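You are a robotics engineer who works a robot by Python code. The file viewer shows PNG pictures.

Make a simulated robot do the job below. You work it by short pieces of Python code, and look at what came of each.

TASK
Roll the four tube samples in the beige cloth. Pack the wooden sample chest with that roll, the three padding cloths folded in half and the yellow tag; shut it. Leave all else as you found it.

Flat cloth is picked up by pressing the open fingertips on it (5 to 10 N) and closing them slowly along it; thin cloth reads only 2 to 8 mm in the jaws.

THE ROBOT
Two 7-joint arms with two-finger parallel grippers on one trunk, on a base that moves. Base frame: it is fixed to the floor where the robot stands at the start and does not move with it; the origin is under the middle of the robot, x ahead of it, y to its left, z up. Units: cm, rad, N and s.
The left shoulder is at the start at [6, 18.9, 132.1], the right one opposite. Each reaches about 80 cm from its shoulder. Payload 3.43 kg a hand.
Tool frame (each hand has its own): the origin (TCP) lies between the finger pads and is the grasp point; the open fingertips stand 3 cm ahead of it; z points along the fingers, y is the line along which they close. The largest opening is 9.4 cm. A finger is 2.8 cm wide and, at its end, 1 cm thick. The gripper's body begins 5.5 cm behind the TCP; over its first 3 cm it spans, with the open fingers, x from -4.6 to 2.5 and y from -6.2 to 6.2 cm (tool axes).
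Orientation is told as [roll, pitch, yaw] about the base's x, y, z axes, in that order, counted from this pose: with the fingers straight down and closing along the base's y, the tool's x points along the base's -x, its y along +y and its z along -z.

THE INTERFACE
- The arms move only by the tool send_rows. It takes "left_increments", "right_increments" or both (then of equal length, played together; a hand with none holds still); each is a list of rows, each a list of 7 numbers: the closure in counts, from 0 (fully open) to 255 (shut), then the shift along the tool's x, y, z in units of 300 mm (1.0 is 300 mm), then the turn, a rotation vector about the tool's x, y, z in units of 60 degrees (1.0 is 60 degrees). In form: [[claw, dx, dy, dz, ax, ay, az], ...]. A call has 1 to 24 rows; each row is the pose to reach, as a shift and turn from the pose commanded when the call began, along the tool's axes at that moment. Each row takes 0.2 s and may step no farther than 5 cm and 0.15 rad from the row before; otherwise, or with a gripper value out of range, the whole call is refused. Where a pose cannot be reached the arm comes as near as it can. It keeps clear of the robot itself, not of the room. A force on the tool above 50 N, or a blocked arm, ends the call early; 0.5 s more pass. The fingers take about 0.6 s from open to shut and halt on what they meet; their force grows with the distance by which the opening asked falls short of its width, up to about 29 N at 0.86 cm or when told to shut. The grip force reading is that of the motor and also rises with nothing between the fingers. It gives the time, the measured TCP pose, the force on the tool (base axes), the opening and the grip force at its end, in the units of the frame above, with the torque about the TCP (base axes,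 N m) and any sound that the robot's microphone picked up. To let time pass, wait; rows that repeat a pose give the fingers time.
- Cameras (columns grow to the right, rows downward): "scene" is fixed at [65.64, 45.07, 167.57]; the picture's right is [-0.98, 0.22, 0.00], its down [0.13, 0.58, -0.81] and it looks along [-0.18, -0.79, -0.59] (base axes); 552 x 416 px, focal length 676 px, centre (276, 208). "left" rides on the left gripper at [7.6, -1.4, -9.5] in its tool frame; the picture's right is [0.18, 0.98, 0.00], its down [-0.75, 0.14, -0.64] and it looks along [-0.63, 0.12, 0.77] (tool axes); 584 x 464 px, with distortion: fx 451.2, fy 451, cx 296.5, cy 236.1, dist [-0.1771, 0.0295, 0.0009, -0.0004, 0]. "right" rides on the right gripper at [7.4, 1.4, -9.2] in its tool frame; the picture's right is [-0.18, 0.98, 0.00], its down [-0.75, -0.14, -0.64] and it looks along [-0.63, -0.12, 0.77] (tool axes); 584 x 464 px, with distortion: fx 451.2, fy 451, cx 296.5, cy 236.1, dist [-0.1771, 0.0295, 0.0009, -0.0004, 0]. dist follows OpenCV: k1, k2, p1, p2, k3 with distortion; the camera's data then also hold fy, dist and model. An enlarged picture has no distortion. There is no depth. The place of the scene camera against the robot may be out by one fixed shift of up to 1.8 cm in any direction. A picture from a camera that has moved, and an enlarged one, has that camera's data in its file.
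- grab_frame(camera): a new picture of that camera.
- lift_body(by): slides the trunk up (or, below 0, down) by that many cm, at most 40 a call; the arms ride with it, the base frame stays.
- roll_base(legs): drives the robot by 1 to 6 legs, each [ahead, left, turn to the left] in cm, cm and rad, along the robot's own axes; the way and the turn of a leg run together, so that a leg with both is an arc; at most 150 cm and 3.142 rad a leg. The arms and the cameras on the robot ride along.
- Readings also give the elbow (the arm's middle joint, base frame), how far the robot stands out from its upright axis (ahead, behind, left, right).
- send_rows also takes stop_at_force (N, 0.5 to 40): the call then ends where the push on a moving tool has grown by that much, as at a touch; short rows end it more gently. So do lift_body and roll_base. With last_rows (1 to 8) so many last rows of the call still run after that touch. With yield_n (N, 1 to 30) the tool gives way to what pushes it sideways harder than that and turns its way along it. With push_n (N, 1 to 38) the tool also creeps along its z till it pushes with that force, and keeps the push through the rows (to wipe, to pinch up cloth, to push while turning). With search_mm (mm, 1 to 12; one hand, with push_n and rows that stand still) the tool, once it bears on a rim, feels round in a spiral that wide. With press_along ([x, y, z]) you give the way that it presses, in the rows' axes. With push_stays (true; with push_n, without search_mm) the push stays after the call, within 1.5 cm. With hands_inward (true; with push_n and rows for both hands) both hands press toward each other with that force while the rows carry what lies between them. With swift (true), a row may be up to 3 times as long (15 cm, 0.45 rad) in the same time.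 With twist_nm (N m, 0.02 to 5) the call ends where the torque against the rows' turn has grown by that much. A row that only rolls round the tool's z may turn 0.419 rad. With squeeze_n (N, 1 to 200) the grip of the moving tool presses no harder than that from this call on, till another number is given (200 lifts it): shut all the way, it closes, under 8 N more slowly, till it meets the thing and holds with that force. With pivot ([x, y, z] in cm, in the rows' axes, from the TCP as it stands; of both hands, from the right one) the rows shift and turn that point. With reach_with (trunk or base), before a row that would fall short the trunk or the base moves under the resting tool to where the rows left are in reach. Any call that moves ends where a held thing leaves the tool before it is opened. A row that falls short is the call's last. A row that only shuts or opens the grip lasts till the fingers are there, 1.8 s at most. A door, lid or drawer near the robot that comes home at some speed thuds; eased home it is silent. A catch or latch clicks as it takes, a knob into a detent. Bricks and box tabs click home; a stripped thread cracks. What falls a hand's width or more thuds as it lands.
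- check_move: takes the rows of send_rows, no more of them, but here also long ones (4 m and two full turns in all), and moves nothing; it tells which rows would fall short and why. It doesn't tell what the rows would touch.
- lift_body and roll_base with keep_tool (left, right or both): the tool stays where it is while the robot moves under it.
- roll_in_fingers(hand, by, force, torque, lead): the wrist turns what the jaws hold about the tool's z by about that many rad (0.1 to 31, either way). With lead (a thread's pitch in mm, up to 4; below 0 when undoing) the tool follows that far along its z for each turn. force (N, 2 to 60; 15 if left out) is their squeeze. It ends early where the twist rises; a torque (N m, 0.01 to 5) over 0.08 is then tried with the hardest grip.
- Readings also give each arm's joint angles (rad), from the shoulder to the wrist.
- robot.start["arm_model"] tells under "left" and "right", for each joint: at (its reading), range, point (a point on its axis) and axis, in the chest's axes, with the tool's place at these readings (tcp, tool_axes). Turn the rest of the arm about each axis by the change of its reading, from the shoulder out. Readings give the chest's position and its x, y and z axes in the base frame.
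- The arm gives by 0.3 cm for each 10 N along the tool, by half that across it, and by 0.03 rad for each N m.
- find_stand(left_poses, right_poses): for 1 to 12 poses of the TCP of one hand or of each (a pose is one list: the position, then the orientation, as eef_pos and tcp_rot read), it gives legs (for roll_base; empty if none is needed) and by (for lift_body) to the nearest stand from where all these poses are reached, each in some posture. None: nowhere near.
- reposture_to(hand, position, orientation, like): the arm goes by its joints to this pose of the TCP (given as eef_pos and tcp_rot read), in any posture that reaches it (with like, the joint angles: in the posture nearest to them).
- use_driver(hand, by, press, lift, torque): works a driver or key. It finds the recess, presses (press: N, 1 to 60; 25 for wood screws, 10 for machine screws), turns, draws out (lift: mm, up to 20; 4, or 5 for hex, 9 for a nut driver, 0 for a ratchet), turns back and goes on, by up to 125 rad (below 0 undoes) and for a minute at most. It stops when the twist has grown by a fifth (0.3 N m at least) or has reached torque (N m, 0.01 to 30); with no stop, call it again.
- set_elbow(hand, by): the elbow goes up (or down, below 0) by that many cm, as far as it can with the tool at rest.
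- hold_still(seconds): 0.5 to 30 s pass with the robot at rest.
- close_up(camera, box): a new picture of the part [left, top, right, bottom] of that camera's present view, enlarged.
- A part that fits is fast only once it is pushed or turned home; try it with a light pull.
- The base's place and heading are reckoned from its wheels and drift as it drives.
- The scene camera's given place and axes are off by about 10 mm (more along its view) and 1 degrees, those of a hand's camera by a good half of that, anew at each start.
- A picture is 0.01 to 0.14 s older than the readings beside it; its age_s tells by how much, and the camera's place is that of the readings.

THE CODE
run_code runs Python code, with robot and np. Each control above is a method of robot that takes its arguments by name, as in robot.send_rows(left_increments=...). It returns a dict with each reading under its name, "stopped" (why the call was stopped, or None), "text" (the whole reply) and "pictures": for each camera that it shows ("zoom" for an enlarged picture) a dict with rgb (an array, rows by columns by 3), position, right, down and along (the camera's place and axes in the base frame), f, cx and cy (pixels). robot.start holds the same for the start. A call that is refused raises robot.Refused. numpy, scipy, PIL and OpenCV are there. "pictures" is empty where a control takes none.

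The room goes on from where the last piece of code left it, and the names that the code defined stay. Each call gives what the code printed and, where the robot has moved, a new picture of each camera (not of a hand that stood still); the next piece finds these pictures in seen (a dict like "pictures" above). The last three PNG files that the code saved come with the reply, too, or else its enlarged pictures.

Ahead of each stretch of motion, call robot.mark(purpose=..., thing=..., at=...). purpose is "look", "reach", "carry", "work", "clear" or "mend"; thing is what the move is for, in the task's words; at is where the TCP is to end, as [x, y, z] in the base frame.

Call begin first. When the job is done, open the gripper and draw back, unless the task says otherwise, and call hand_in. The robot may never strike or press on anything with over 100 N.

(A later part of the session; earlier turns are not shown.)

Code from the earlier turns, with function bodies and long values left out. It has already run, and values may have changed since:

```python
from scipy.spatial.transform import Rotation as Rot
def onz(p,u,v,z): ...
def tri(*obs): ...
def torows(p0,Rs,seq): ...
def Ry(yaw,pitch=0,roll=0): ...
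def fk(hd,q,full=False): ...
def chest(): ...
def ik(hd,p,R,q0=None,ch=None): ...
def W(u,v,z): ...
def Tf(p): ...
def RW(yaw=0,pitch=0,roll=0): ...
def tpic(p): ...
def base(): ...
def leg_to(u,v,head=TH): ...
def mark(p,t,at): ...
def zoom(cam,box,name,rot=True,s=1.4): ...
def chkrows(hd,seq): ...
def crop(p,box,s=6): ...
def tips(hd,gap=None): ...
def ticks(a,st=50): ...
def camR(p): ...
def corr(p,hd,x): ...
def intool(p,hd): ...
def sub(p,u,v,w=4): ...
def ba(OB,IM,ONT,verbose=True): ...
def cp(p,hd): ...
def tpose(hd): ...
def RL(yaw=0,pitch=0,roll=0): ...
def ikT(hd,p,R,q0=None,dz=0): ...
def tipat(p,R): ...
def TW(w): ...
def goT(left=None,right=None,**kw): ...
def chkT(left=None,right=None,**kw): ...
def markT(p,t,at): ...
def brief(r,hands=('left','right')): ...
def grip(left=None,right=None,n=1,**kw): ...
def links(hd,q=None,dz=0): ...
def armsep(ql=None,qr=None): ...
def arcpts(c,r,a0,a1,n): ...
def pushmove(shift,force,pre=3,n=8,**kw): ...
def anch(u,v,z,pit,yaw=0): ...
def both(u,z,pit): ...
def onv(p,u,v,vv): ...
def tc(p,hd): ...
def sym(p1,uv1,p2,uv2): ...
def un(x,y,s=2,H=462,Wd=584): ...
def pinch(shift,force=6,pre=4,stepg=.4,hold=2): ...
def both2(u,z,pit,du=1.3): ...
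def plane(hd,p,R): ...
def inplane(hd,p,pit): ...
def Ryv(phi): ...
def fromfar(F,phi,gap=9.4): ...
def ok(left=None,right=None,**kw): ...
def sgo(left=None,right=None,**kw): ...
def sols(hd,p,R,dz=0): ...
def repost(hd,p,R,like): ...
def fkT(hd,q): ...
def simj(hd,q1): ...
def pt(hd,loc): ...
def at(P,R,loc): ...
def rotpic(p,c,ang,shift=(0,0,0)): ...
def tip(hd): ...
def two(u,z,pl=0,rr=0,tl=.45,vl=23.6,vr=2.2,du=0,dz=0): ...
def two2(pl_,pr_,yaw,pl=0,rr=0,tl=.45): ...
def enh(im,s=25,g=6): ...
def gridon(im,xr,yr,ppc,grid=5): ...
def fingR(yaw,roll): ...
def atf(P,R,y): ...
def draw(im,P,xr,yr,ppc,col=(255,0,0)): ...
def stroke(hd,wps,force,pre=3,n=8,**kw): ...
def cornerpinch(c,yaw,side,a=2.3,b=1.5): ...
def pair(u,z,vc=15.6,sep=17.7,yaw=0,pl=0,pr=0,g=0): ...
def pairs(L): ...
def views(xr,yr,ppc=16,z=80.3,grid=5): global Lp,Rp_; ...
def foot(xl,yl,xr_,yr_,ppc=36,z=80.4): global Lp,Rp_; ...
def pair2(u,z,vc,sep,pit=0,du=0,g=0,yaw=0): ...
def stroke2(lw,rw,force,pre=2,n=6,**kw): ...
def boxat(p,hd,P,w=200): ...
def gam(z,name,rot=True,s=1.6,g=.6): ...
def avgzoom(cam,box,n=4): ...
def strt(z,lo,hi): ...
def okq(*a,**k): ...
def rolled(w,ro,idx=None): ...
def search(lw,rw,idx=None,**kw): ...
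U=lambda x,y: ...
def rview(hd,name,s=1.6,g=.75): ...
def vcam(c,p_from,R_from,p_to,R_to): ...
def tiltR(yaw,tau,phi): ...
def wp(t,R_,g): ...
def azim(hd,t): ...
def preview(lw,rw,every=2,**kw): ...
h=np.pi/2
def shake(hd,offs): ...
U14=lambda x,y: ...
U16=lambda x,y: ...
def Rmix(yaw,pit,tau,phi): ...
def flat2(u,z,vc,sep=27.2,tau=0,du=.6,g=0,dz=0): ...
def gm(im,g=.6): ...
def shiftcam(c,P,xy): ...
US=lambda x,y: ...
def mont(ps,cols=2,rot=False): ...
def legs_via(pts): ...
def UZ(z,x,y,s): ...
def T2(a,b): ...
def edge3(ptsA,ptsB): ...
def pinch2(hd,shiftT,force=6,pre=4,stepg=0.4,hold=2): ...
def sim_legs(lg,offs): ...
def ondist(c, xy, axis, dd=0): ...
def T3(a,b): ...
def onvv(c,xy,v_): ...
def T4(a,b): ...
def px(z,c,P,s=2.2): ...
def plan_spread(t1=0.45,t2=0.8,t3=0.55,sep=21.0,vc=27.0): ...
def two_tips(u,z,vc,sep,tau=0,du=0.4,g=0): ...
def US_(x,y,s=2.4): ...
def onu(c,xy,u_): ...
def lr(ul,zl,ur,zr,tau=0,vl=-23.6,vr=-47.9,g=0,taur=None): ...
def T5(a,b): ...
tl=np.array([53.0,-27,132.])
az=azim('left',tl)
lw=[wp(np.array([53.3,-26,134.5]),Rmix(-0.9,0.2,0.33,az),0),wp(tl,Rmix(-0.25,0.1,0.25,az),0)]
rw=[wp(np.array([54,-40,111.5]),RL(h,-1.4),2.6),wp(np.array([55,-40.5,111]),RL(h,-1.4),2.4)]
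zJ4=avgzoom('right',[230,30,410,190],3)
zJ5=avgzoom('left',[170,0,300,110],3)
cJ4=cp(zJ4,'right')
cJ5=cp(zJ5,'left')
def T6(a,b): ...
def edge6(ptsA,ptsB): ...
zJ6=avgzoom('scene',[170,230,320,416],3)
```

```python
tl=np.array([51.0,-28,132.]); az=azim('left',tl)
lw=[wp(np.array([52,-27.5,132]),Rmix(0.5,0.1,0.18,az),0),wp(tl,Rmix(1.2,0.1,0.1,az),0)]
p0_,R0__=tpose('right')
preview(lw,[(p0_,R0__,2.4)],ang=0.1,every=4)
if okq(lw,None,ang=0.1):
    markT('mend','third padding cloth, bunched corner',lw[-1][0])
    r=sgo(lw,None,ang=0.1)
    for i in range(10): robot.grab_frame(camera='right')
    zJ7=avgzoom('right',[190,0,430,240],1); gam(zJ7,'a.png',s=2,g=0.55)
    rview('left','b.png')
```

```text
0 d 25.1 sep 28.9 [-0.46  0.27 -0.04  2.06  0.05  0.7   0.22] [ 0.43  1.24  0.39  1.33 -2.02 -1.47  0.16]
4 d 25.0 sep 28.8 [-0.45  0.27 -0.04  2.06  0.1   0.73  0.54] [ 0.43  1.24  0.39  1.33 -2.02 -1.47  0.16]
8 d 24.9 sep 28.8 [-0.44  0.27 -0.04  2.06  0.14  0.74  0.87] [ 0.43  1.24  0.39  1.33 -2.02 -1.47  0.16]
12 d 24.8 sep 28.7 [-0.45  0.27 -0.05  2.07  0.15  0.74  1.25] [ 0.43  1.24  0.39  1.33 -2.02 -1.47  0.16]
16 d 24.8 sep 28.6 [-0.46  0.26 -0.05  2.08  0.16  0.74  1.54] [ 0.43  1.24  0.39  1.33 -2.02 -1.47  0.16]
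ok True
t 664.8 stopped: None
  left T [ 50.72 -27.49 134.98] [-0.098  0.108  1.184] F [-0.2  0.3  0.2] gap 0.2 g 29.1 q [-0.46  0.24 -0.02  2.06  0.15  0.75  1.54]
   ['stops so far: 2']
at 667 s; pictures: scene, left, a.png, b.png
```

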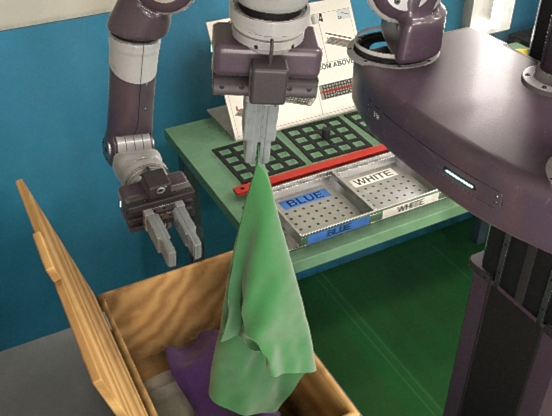

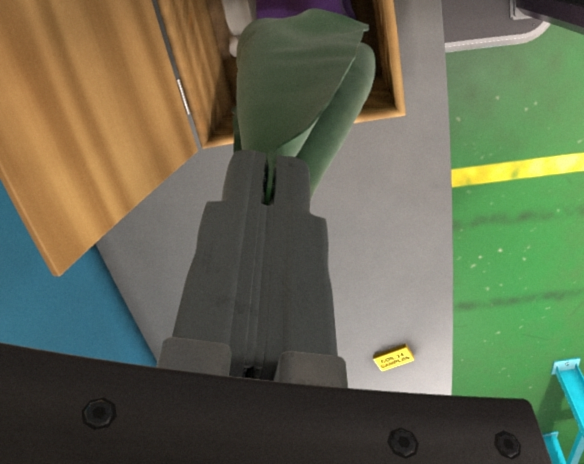

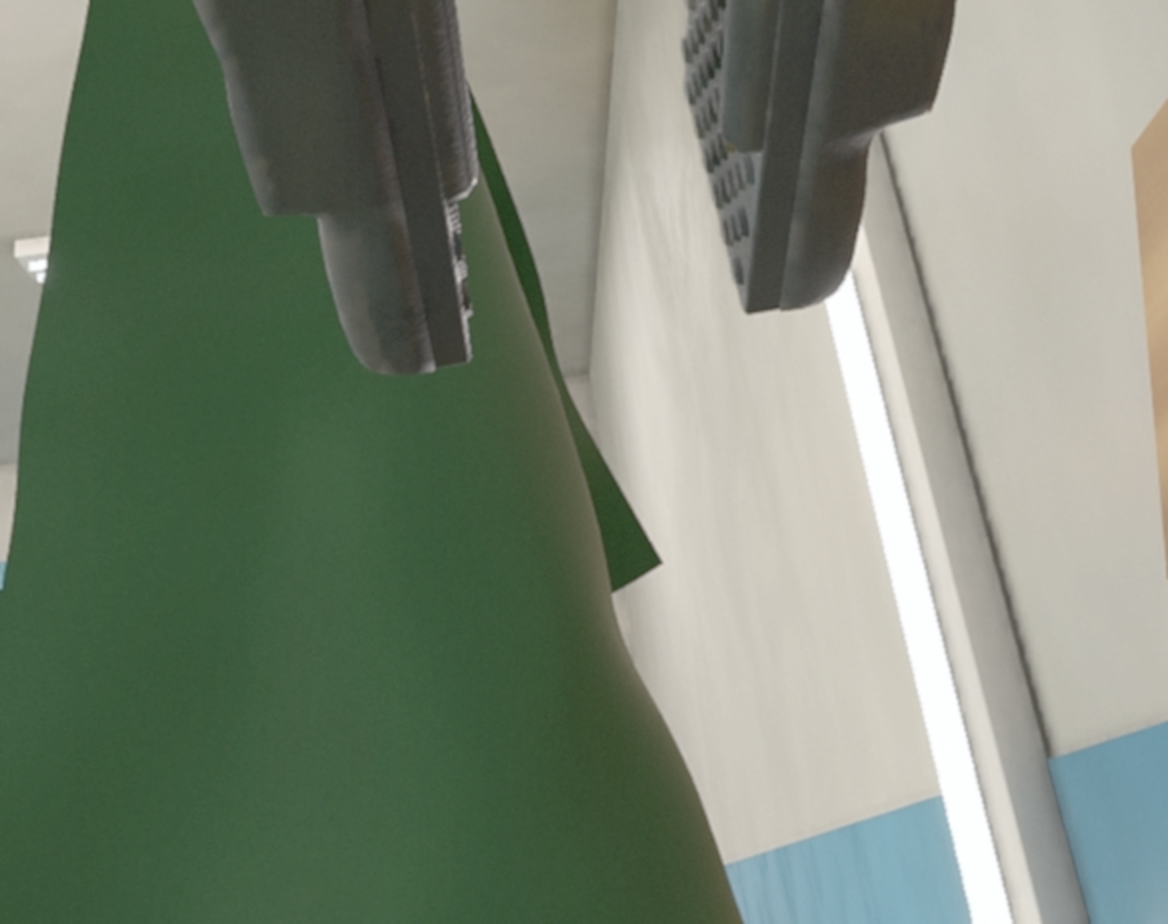

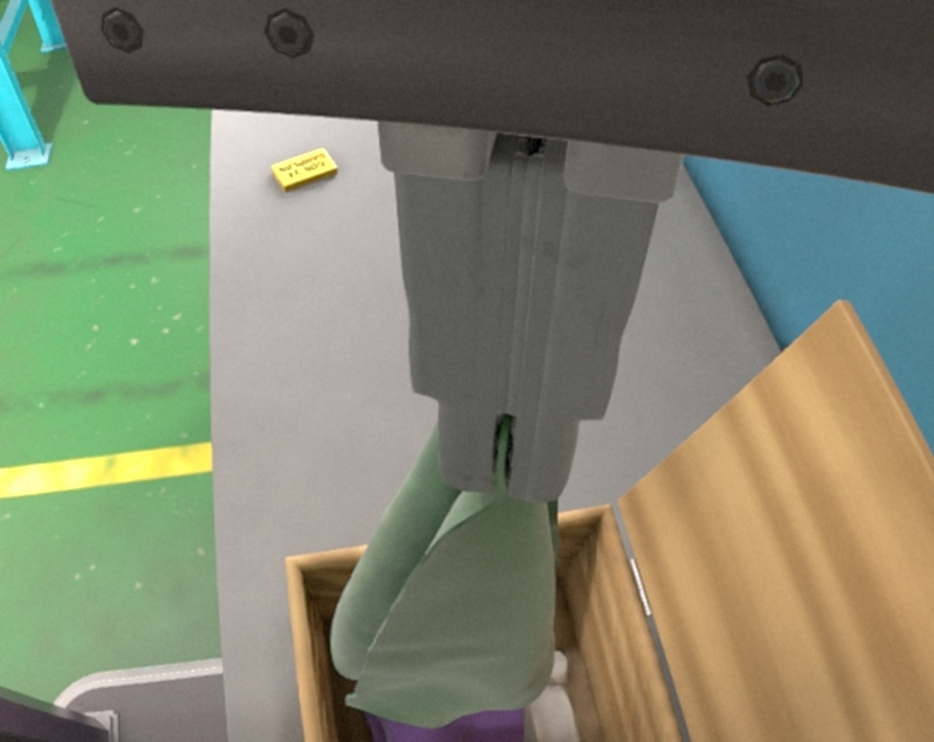

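```python
zJ7=avgzoom('right',[190,0,430,240],2); cJ7=cp(zJ7,'right'); gam(zJ7,'a.png',s=2,g=0.55)
zJ8=avgzoom('scene',[150,200,330,416],3); gam(zJ8,'b.png',rot=False,s=2.4,g=0.9)
zJ9=avgzoom('scene',[200,280,280,360],3); gam(zJ9,'c.png',rot=False,s=2.2,g=1.1)
```

```text
at 669 s; pictures: a.png, b.png, c.png
```

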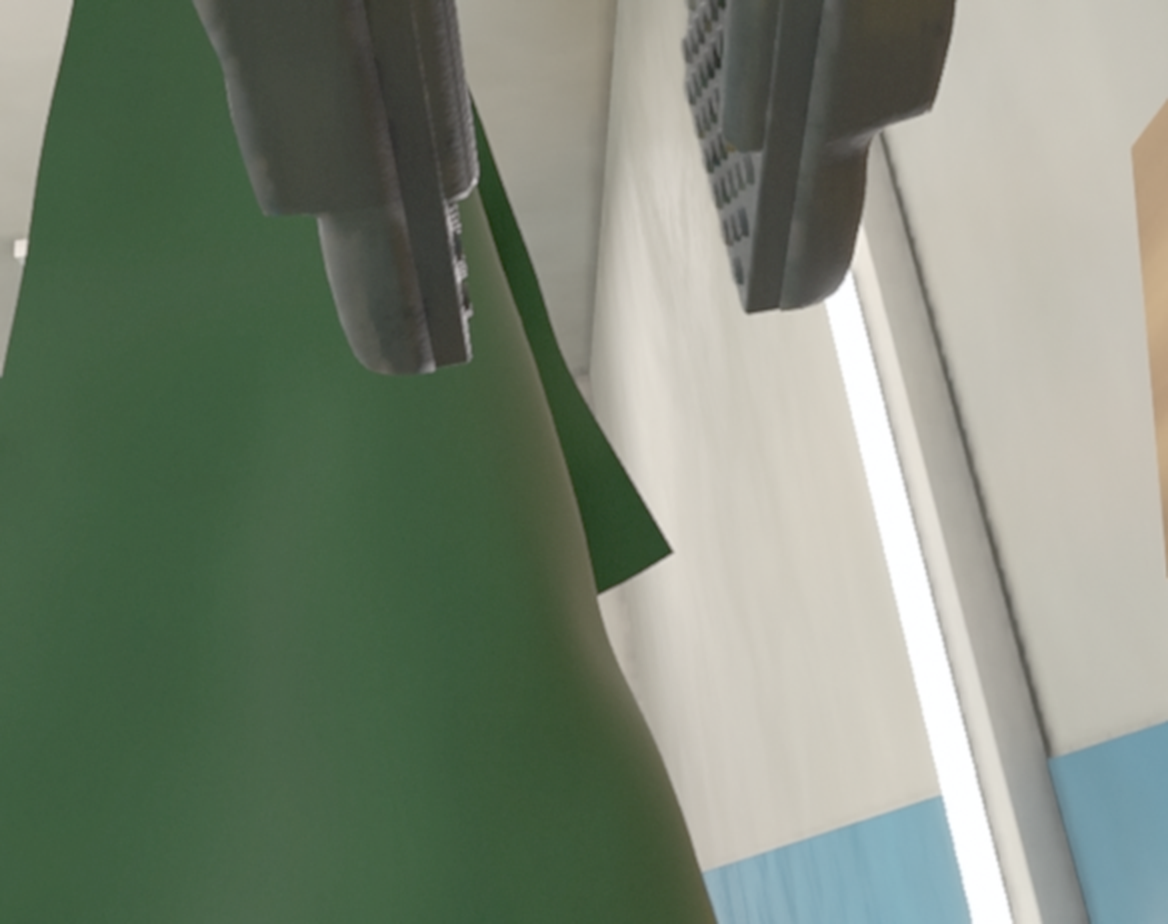

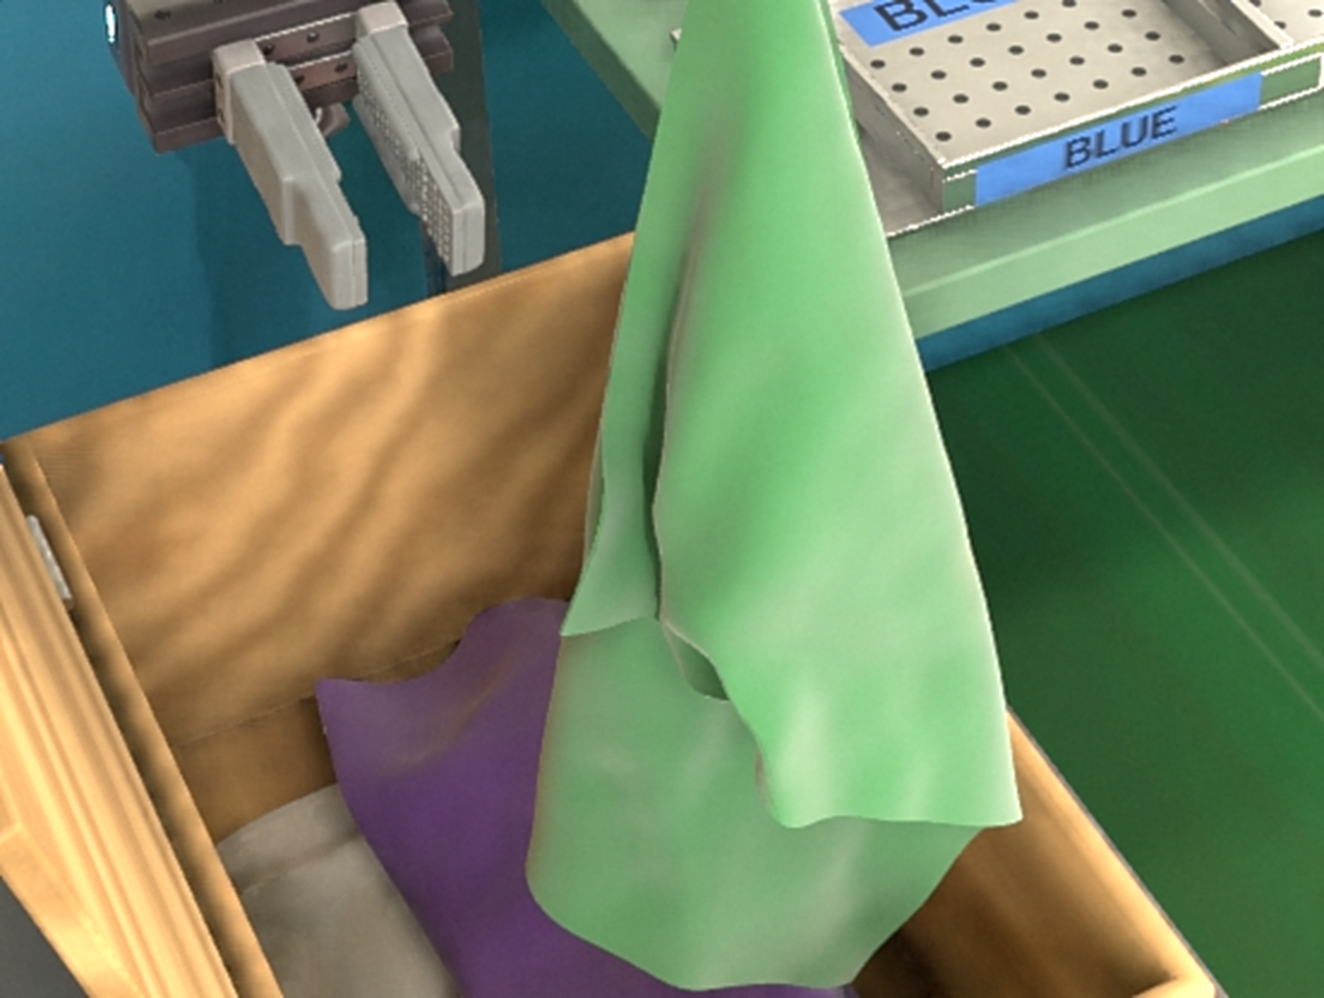

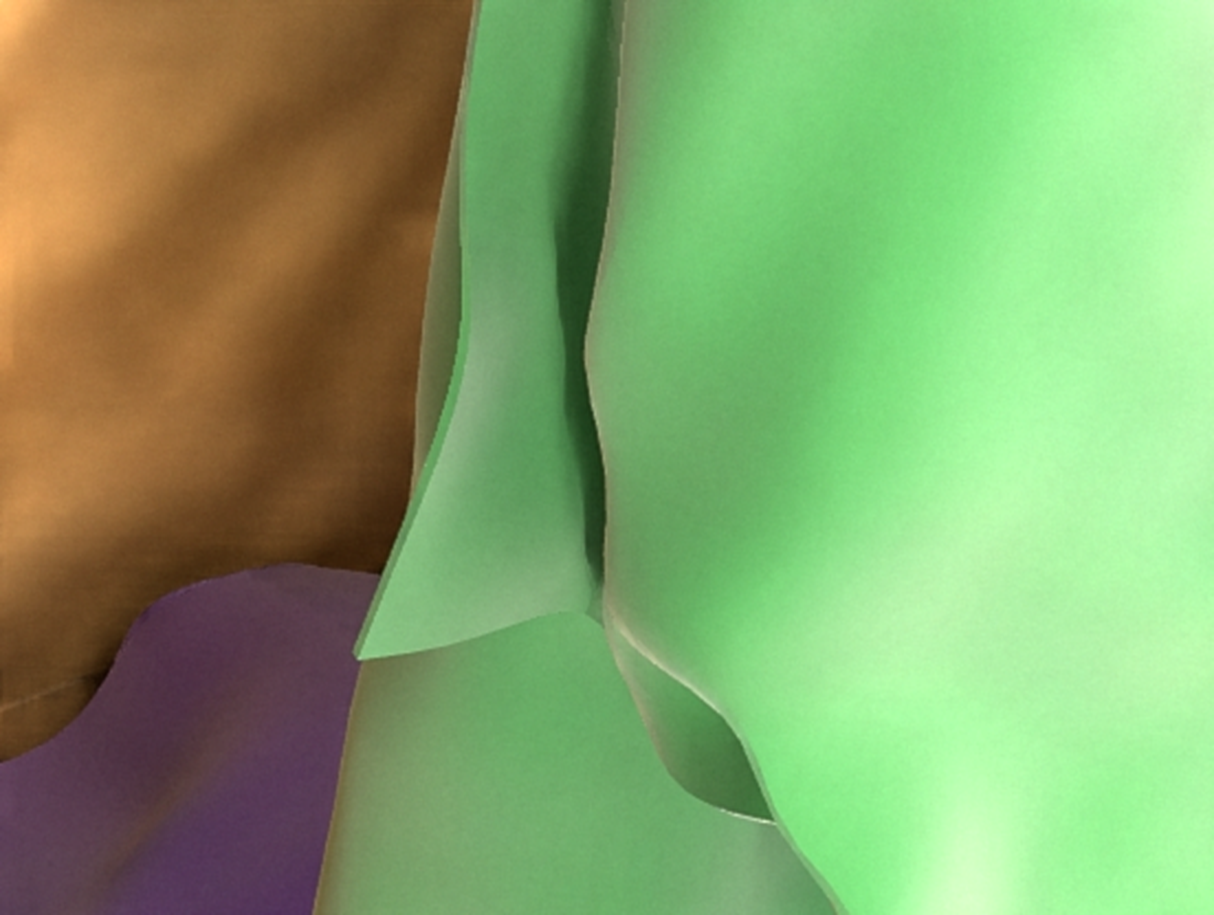

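```python
c8=tpic(zJ8); c9=tpic(zJ9)
for loc in [(1.4,-1.45,3),(1.4,1.45,3)]: print(loc,np.round(pt('right',loc),2))
Pf=max([pt('right',(1.4,s_*1.45,3)) for s_ in (-1,1)],key=lambda p:p[0])
c8s=shiftcam(c8,Pf,US_(367,302,2.4)); print(c8s['position']-c8['position'])
c9s=dict(c9); 
for k in ('position','right','down','along'): 
    pass
print({k:np.round(np.array(c8s[k])-np.array(c8[k]),3) for k in ('position','along','cx','cy')})
print('H',tri((c8s,*US_(563,635)),(cJ7,*UZ(zJ7,672,552,2))))
for b in [(600,625),(620,621),(650,616)]:
    print(b,tri((c8s,*US_(*b)),(cJ7,*UZ(zJ7,598,595,2))))
print('kink',tri((c8s,*US_(605,505)),(cJ7,*UZ(zJ7,556,345,2))))
```

```text
(1.4, -1.45, 3) [ 56.45 -40.83 109.69]
(1.4, 1.45, 3) [ 53.55 -40.83 109.68]
[ 1.245 -1.311  1.048]
{'position': array([ 1.245, -1.311,  1.048]), 'along': array([0., 0., 0.]), 'cx': np.float64(0.0), 'cy': np.float64(0.0)}
H (array([ 56.781, -25.585, 110.81 ]), [0.26, 0.26])
(600, 625) (array([ 55.455, -26.107, 110.152]), [0.4, 0.4])
(620, 621) (array([ 55.249, -25.8  , 110.29 ]), [0.17, 0.17])
(650, 616) (array([ 54.953, -25.296, 110.508]), [0.17, 0.17])
kink (array([ 55.402, -25.579, 114.838]), [0.37, 0.37])
at 669 s; pictures: none, as the robot has not moved
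```

```python
p0_,Rl0=tpose('left'); tl=tip('left')
RzT=lambda a: Rot.from_rotvec([0,0,a]).as_matrix()
lw=[wp(tl+[-0.3,0,-0.5],RzT(-0.62)@Rl0,0),wp(tl+[-0.5,0,-1.0],RzT(-1.25)@Rl0,0)]
print(ikT('left',lw[-1][0],lw[-1][1]),okq(lw,None,ang=0.1))
if okq(lw,None,ang=0.1):
    r=sgo(lw,None,ang=0.09)
    for i in range(14): robot.grab_frame(camera='right')
    zK1=avgzoom('right',[190,0,430,240],1); gam(zK1,'a.png',s=2,g=0.55)
    zK2=avgzoom('left',[120,0,330,160],1); gam(zK2,'b.png',s=2,g=0.9)
```

```text
(array([-0.446,  0.358, -0.021,  1.94 ,  0.163,  0.935,  0.283]), 4.3739133410134694e-05) True
t 672.7 stopped: None
  left T [ 50.76 -27.6  133.92] [-0.098  0.11  -0.064] F [-0.6  0.3 -0.1] gap 0.2 g 28.8 q [-0.44  0.34  0.01  1.93  0.16  0.94  0.28]
   ['stops so far: 2']
at 674 s; pictures: scene, left, a.png, b.png
```

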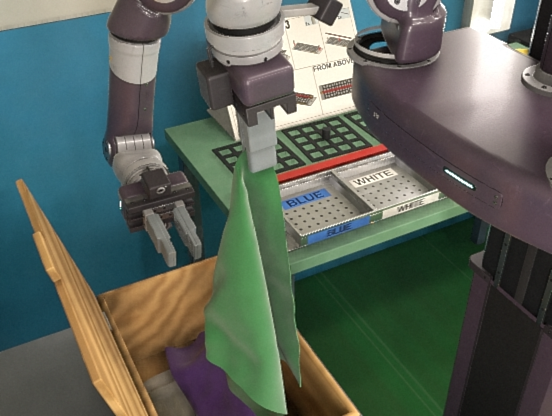

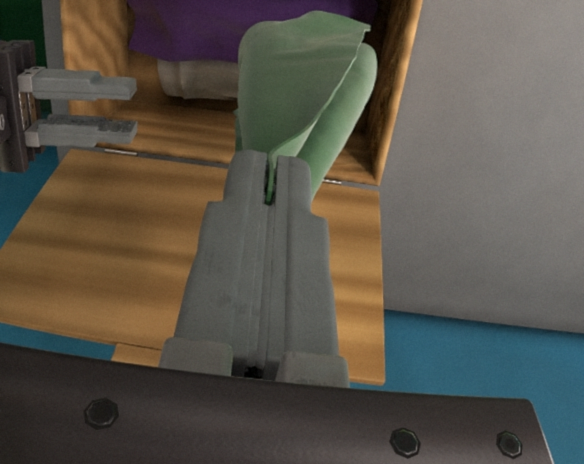

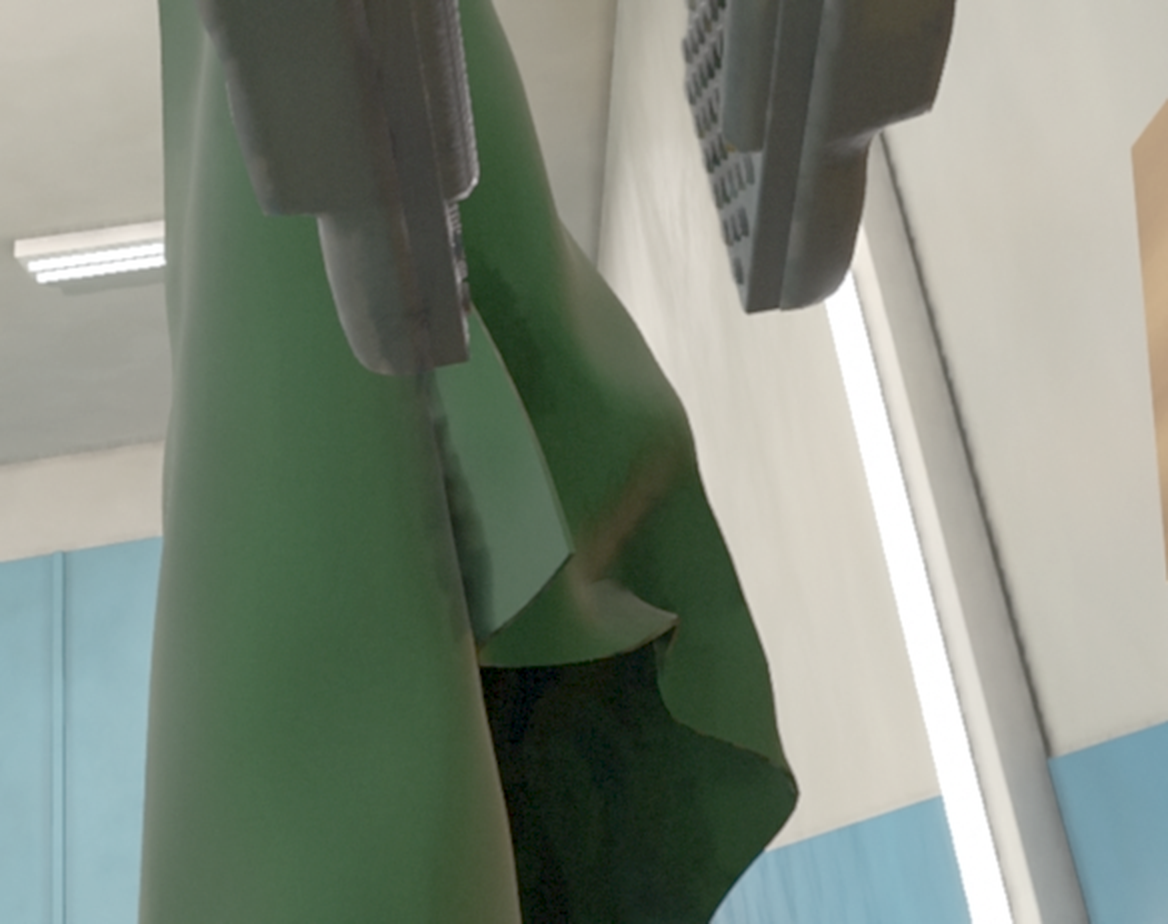

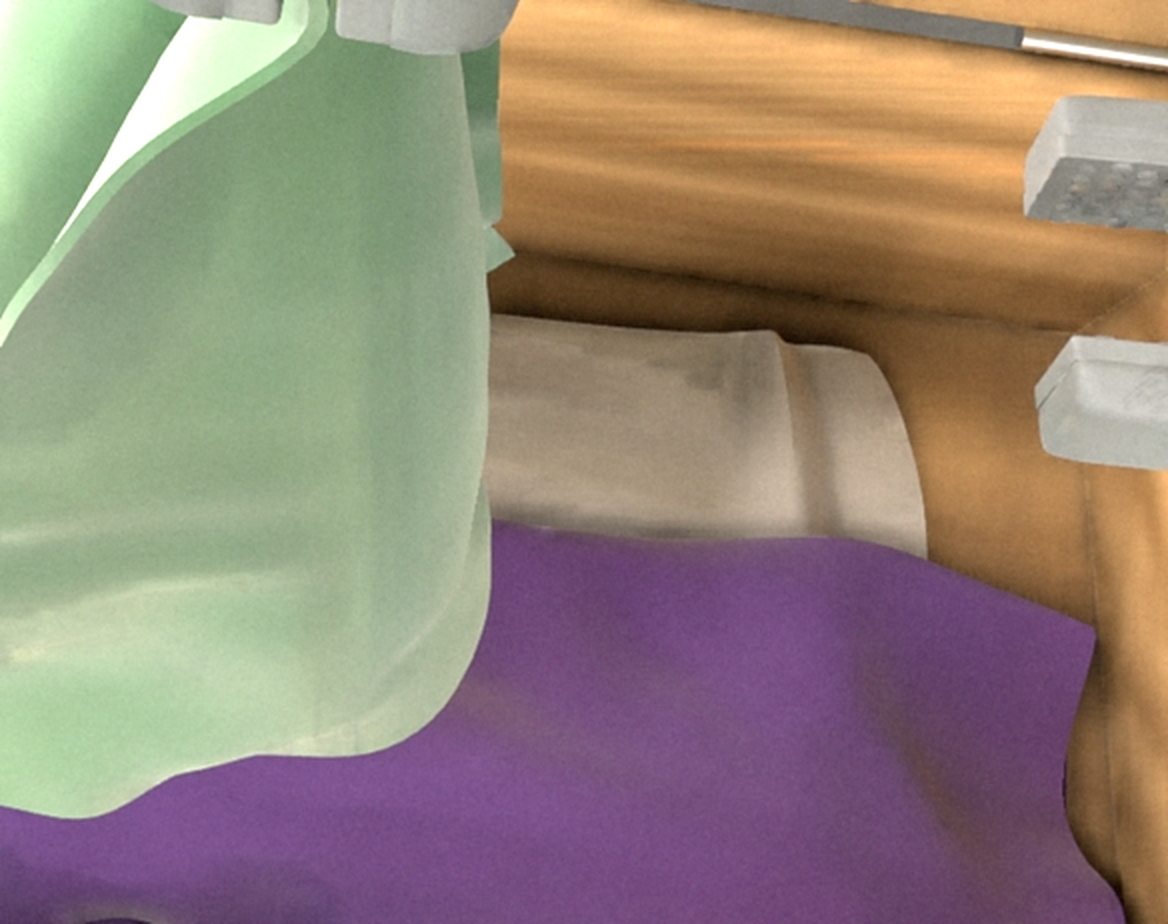

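```python
zK1=avgzoom('right',[190,0,430,240],2); cK1=cp(zK1,'right'); gam(zK1,'a.png',s=2,g=0.55)
zK2=avgzoom('left',[120,0,330,160],2); cK2=cp(zK2,'left'); gam(zK2,'b.png',s=1,g=0.9)
o=tri((cK1,*UZ(zK1,573,555,2)),(cK2,*UZ(zK2,514,254,2))); print(o); Hh=o[0]
# cross-calibration on the right fingertips, as the left camera sees them
for loc,xy in [((-1.4,-1.45,3),(1058,157)),((-1.4,1.45,3),(1073,337))]:
    P=pt('right',loc); print(np.round(P,2),px(zK2,cK2,P,2),xy, np.round(onz(cK2,*UZ(zK2,*xy,2),P[2])-P,2))
for nm,xy,vv_ in [('H',(573,555),Hh[1]),('base',(482,655),Hh[1]+2.3),('e',(520,400),Hh[1]+0.6),('e2',(470,305),Hh[1]+1),('pl',(460,560),Hh[1]),('pl2',(440,420),Hh[1]),('notch',(677,620),Hh[1]+2)]:
    print(nm,np.round(onvv(cK1,UZ(zK1,*xy,2),vv_),2))
```

```text
(array([ 54.811, -32.756, 109.742]), [0.28, 0.28])
[ 56.44 -40.34 112.44] (1072, 187) (1058, 157) [0.42 0.17 0.  ]
[ 53.54 -40.34 112.43] (1088, 391) (1073, 337) [0.71 0.15 0.  ]
H [ 54.55 -32.76 109.64]
base [ 53.11 -30.46 108.97]
e [ 54.16 -32.16 112.06]
e2 [ 53.63 -31.76 113.77]
pl [ 53.04 -32.76 109.84]
pl2 [ 53.   -32.76 111.78]
notch [ 55.95 -30.76 108.9 ]
at 674 s; pictures: a.png, b.png
```

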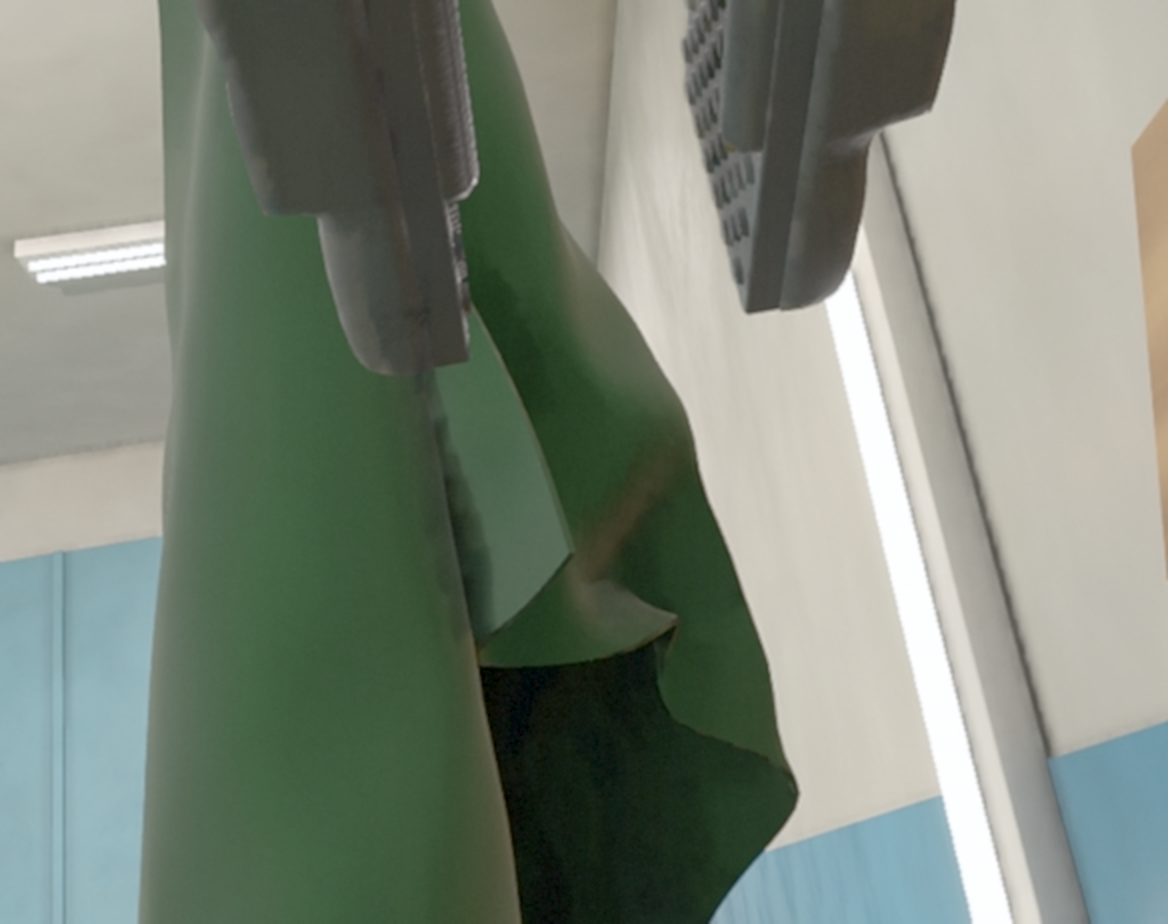

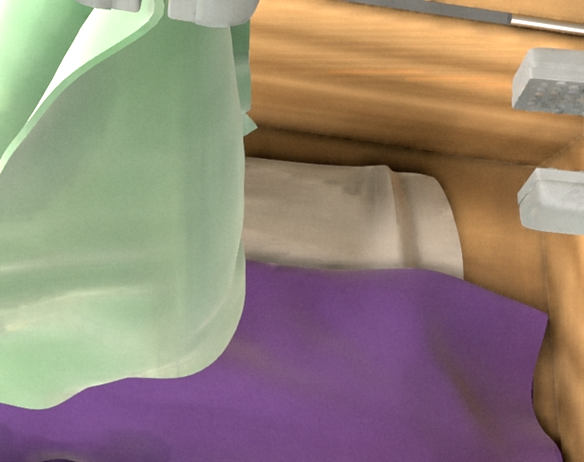

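```python
RR=RL(1.62,-1.45)
rw=[wp(np.array([54.85,-34.4,110.7]),RR,1.7)]
markT('mend','third padding cloth, bunched corner',rw[-1][0])
r=sgo(None,rw,step=1.6); print(tip('right'))
zK3=avgzoom('right',[210,20,410,220],2); cK3=cp(zK3,'right'); gam(zK3,'a.png',s=2,g=0.55)
zK4=avgzoom('left',[150,50,290,160],2); cK4=cp(zK4,'left'); gam(zK4,'b.png',s=1.8,g=0.9)
print(px(zK3,cK3,(54.55,-32.9,109.6),2))
```

```text
t 675.0 stopped: None
  right T [ 54.97 -37.27 111.  ] [-0.025 -1.449  1.644] F [1.6 4.7 1.5] gap 1.73 g 0.1 q [ 0.27  1.27  0.42  1.32 -1.9  -1.49  0.12]
   ['stops so far: 2']
[ 54.827 -34.298 110.636]
(587, 385)
at 675 s; pictures: scene, right, a.png, b.png
```

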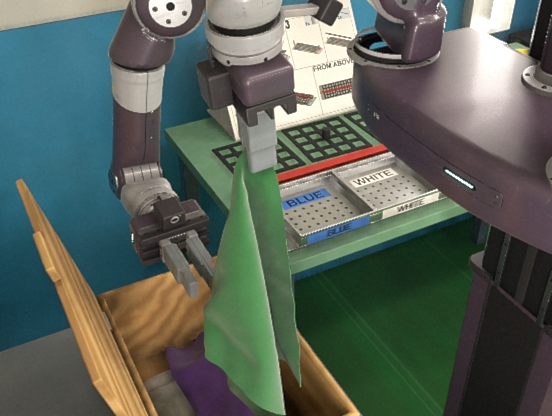

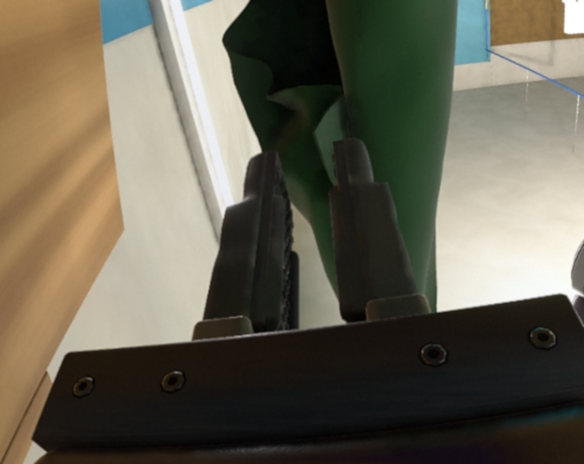

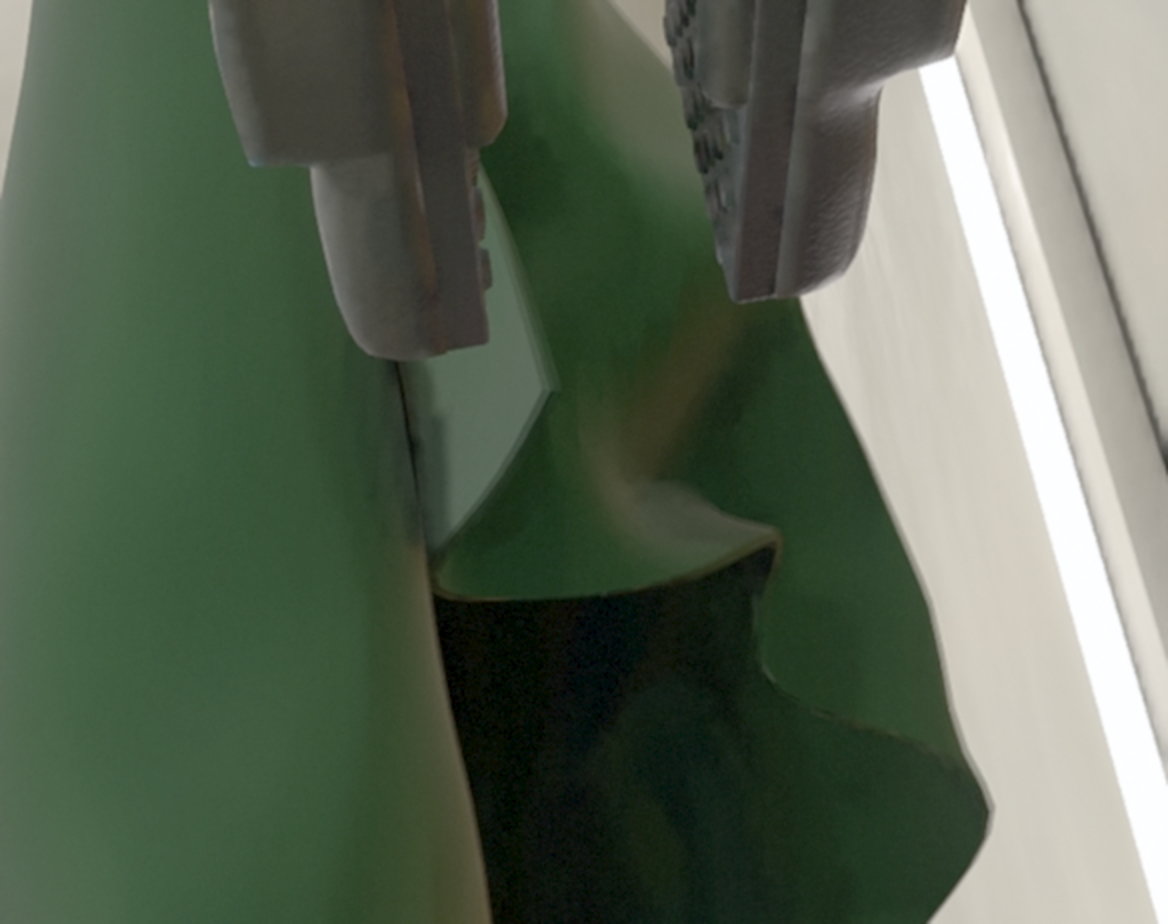

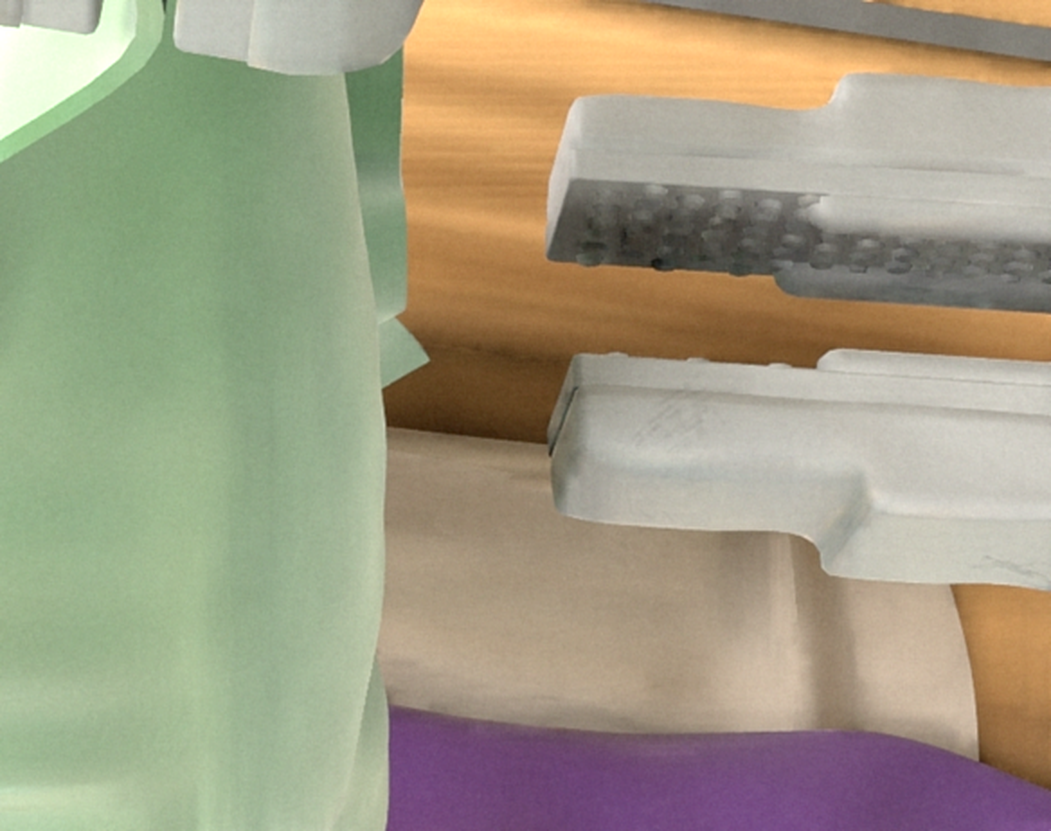

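```python
rw=[wp(np.array([54.65,-32.6,110.55]),RR,1.7),wp(np.array([54.55,-31.0,110.4]),RR,1.7)]
r=sgo(None,rw,step=0.8); print(tip('right'))
zK3=avgzoom('right',[210,50,410,250],1); cK3=cp(zK3,'right'); gam(zK3,'a.png',s=2,g=0.5)
zK4=avgzoom('left',[170,50,310,160],1); cK4=cp(zK4,'left'); gam(zK4,'b.png',s=1.8,g=0.9)
```

```text
t 676.8 stopped: None
  right T [ 54.75 -34.02 110.8 ] [ 0.058 -1.452  1.564] F [1.3 4.5 1.4] gap 1.73 g 0.0 q [ 0.18  1.26  0.44  1.34 -1.82 -1.48  0.1 ]
   ['stops so far: 2']
[ 54.594 -31.048 110.445]
at 678 s; pictures: scene, right, a.png, b.png
```

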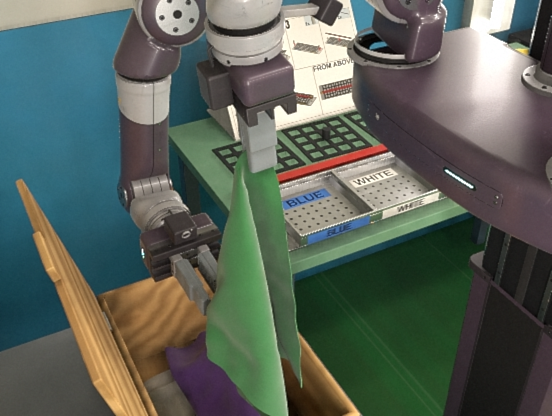

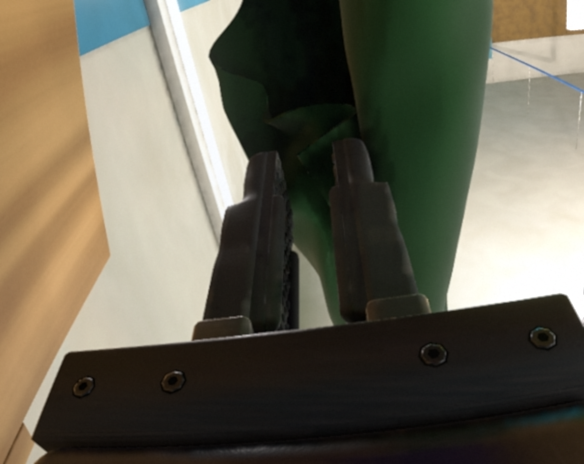

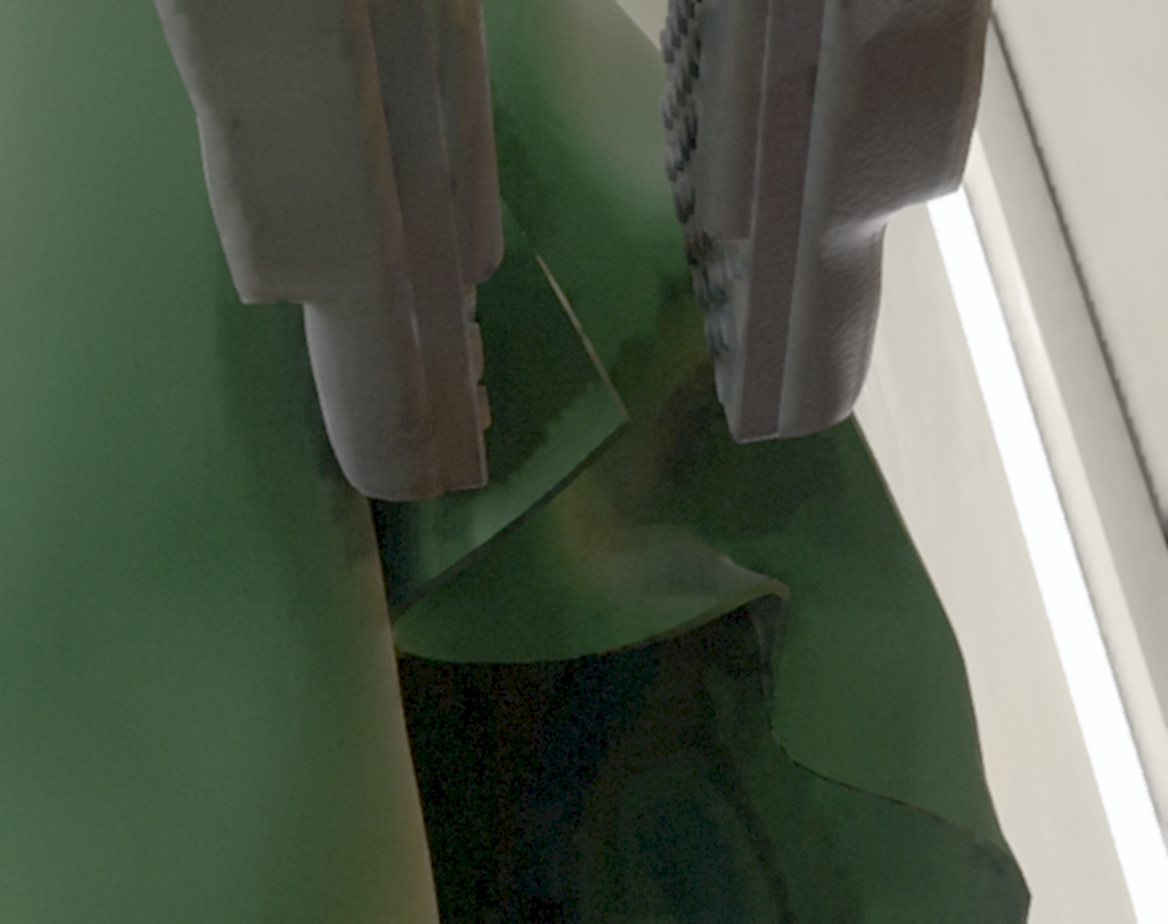

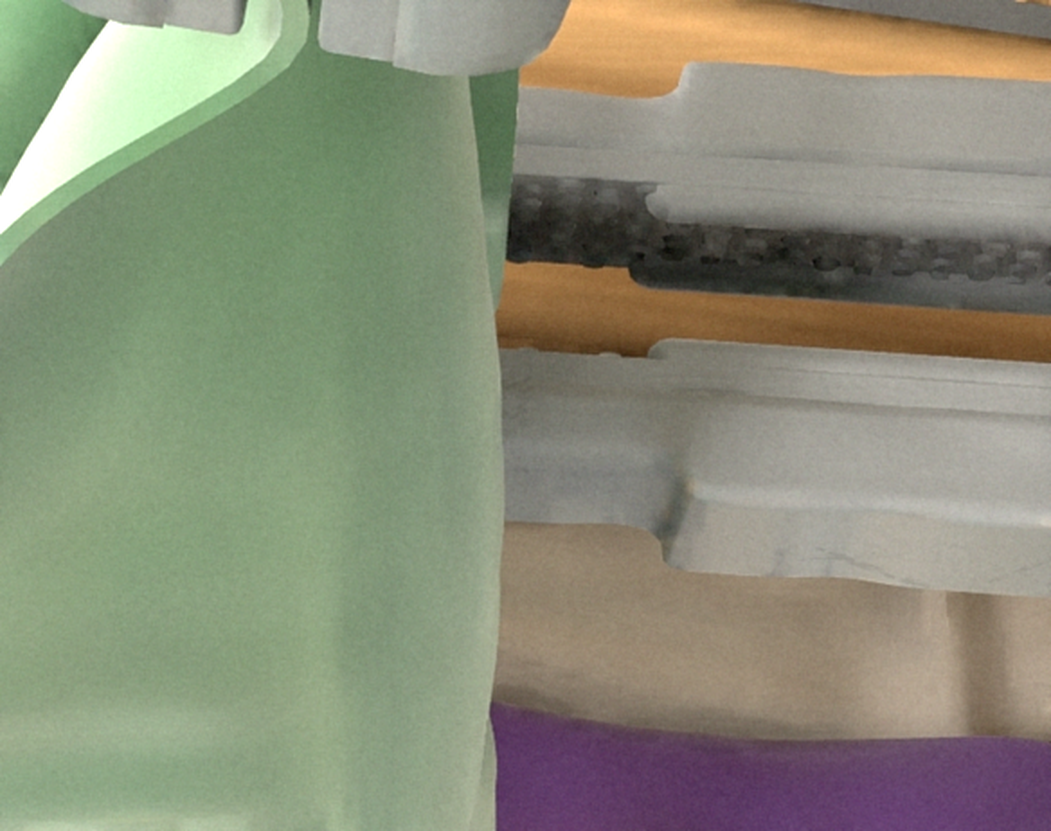

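```python
p0_,Rl0=tpose('left'); tl=tip('left')
Hrel=np.array([54.4,-32.9,109.6])-tl
a_=-0.45
tl2=tl+[1.8,0.8,-0.5]
lw=[wp(tl,Rl0,0),wp(tl2,RzT(a_)@Rl0,0)]
Hn=tl2+RzT(a_)@Hrel; print(Hn)
RR=RL(1.62,-1.5)
rw=[wp(np.array([54.7,-34.5,110.0]),RL(1.62,-1.47),1.7),wp(np.array([Hn[0]+0.1,Hn[1]-3.2,Hn[2]-0.1]),RR,1.1)]
print(ikT('left',lw[-1][0],lw[-1][1]),okq(lw[1:],None))
r=sgo(None,rw[:1],step=1.8)
r=sgo(lw[1:],rw[1:],ang=0.07)
for i in range(14): robot.grab_frame(camera='right')
zK5=avgzoom('right',[210,20,410,220],2); cK5=cp(zK5,'right'); gam(zK5,'a.png',s=2,g=0.55)
zK6=avgzoom('left',[150,50,290,160],2); cK6=cp(zK6,'left'); gam(zK6,'b.png',s=1.8,g=0.9)
print(px(zK5,cK5,Hn,2),tip('right'))
```

```text
[ 53.599 -33.324 109.1  ]
(array([-0.433,  0.512, -0.215,  1.986,  0.108,  0.94 , -0.141]), 0.8651778667390397) False
t 679.0 stopped: None
  right T [ 54.86 -37.42 110.32] [-0.019 -1.468  1.639] F [1.6 4.8 1.3] gap 1.73 g 0.1 q [ 0.28  1.3   0.41  1.29 -1.91 -1.51  0.12]
   ['stops so far: 2']
CHECK: left hand would fall short: row 4, 5, 6, 7, 8 (row 4: joint 6 at its end (1 is at the shoulder); short by 0.3 cm and 0.052 rad; no clear posture reaches the last pose from here; it does with the base 10.0 cm ahead and 0.0 to the left; it does with the tool turned by [-0.244, 0.07, 0.035] rad about the base axes; with reach_with the robot looks for a place from which the rows are in reach)
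Traceback (most recent call last):
  File "code311", line 11, in <module>
    r=sgo(lw[1:],rw[1:],ang=0.07)
  File "code111", line 11, in sgo
    if not ok(left,right,**kw): raise RuntimeError('not in reach')
                                ^^^^^^^^^^^^^^^^^^^^^^^^^^^^^^^^^^
RuntimeError: not in reach
at 679 s; pictures: scene, right
```

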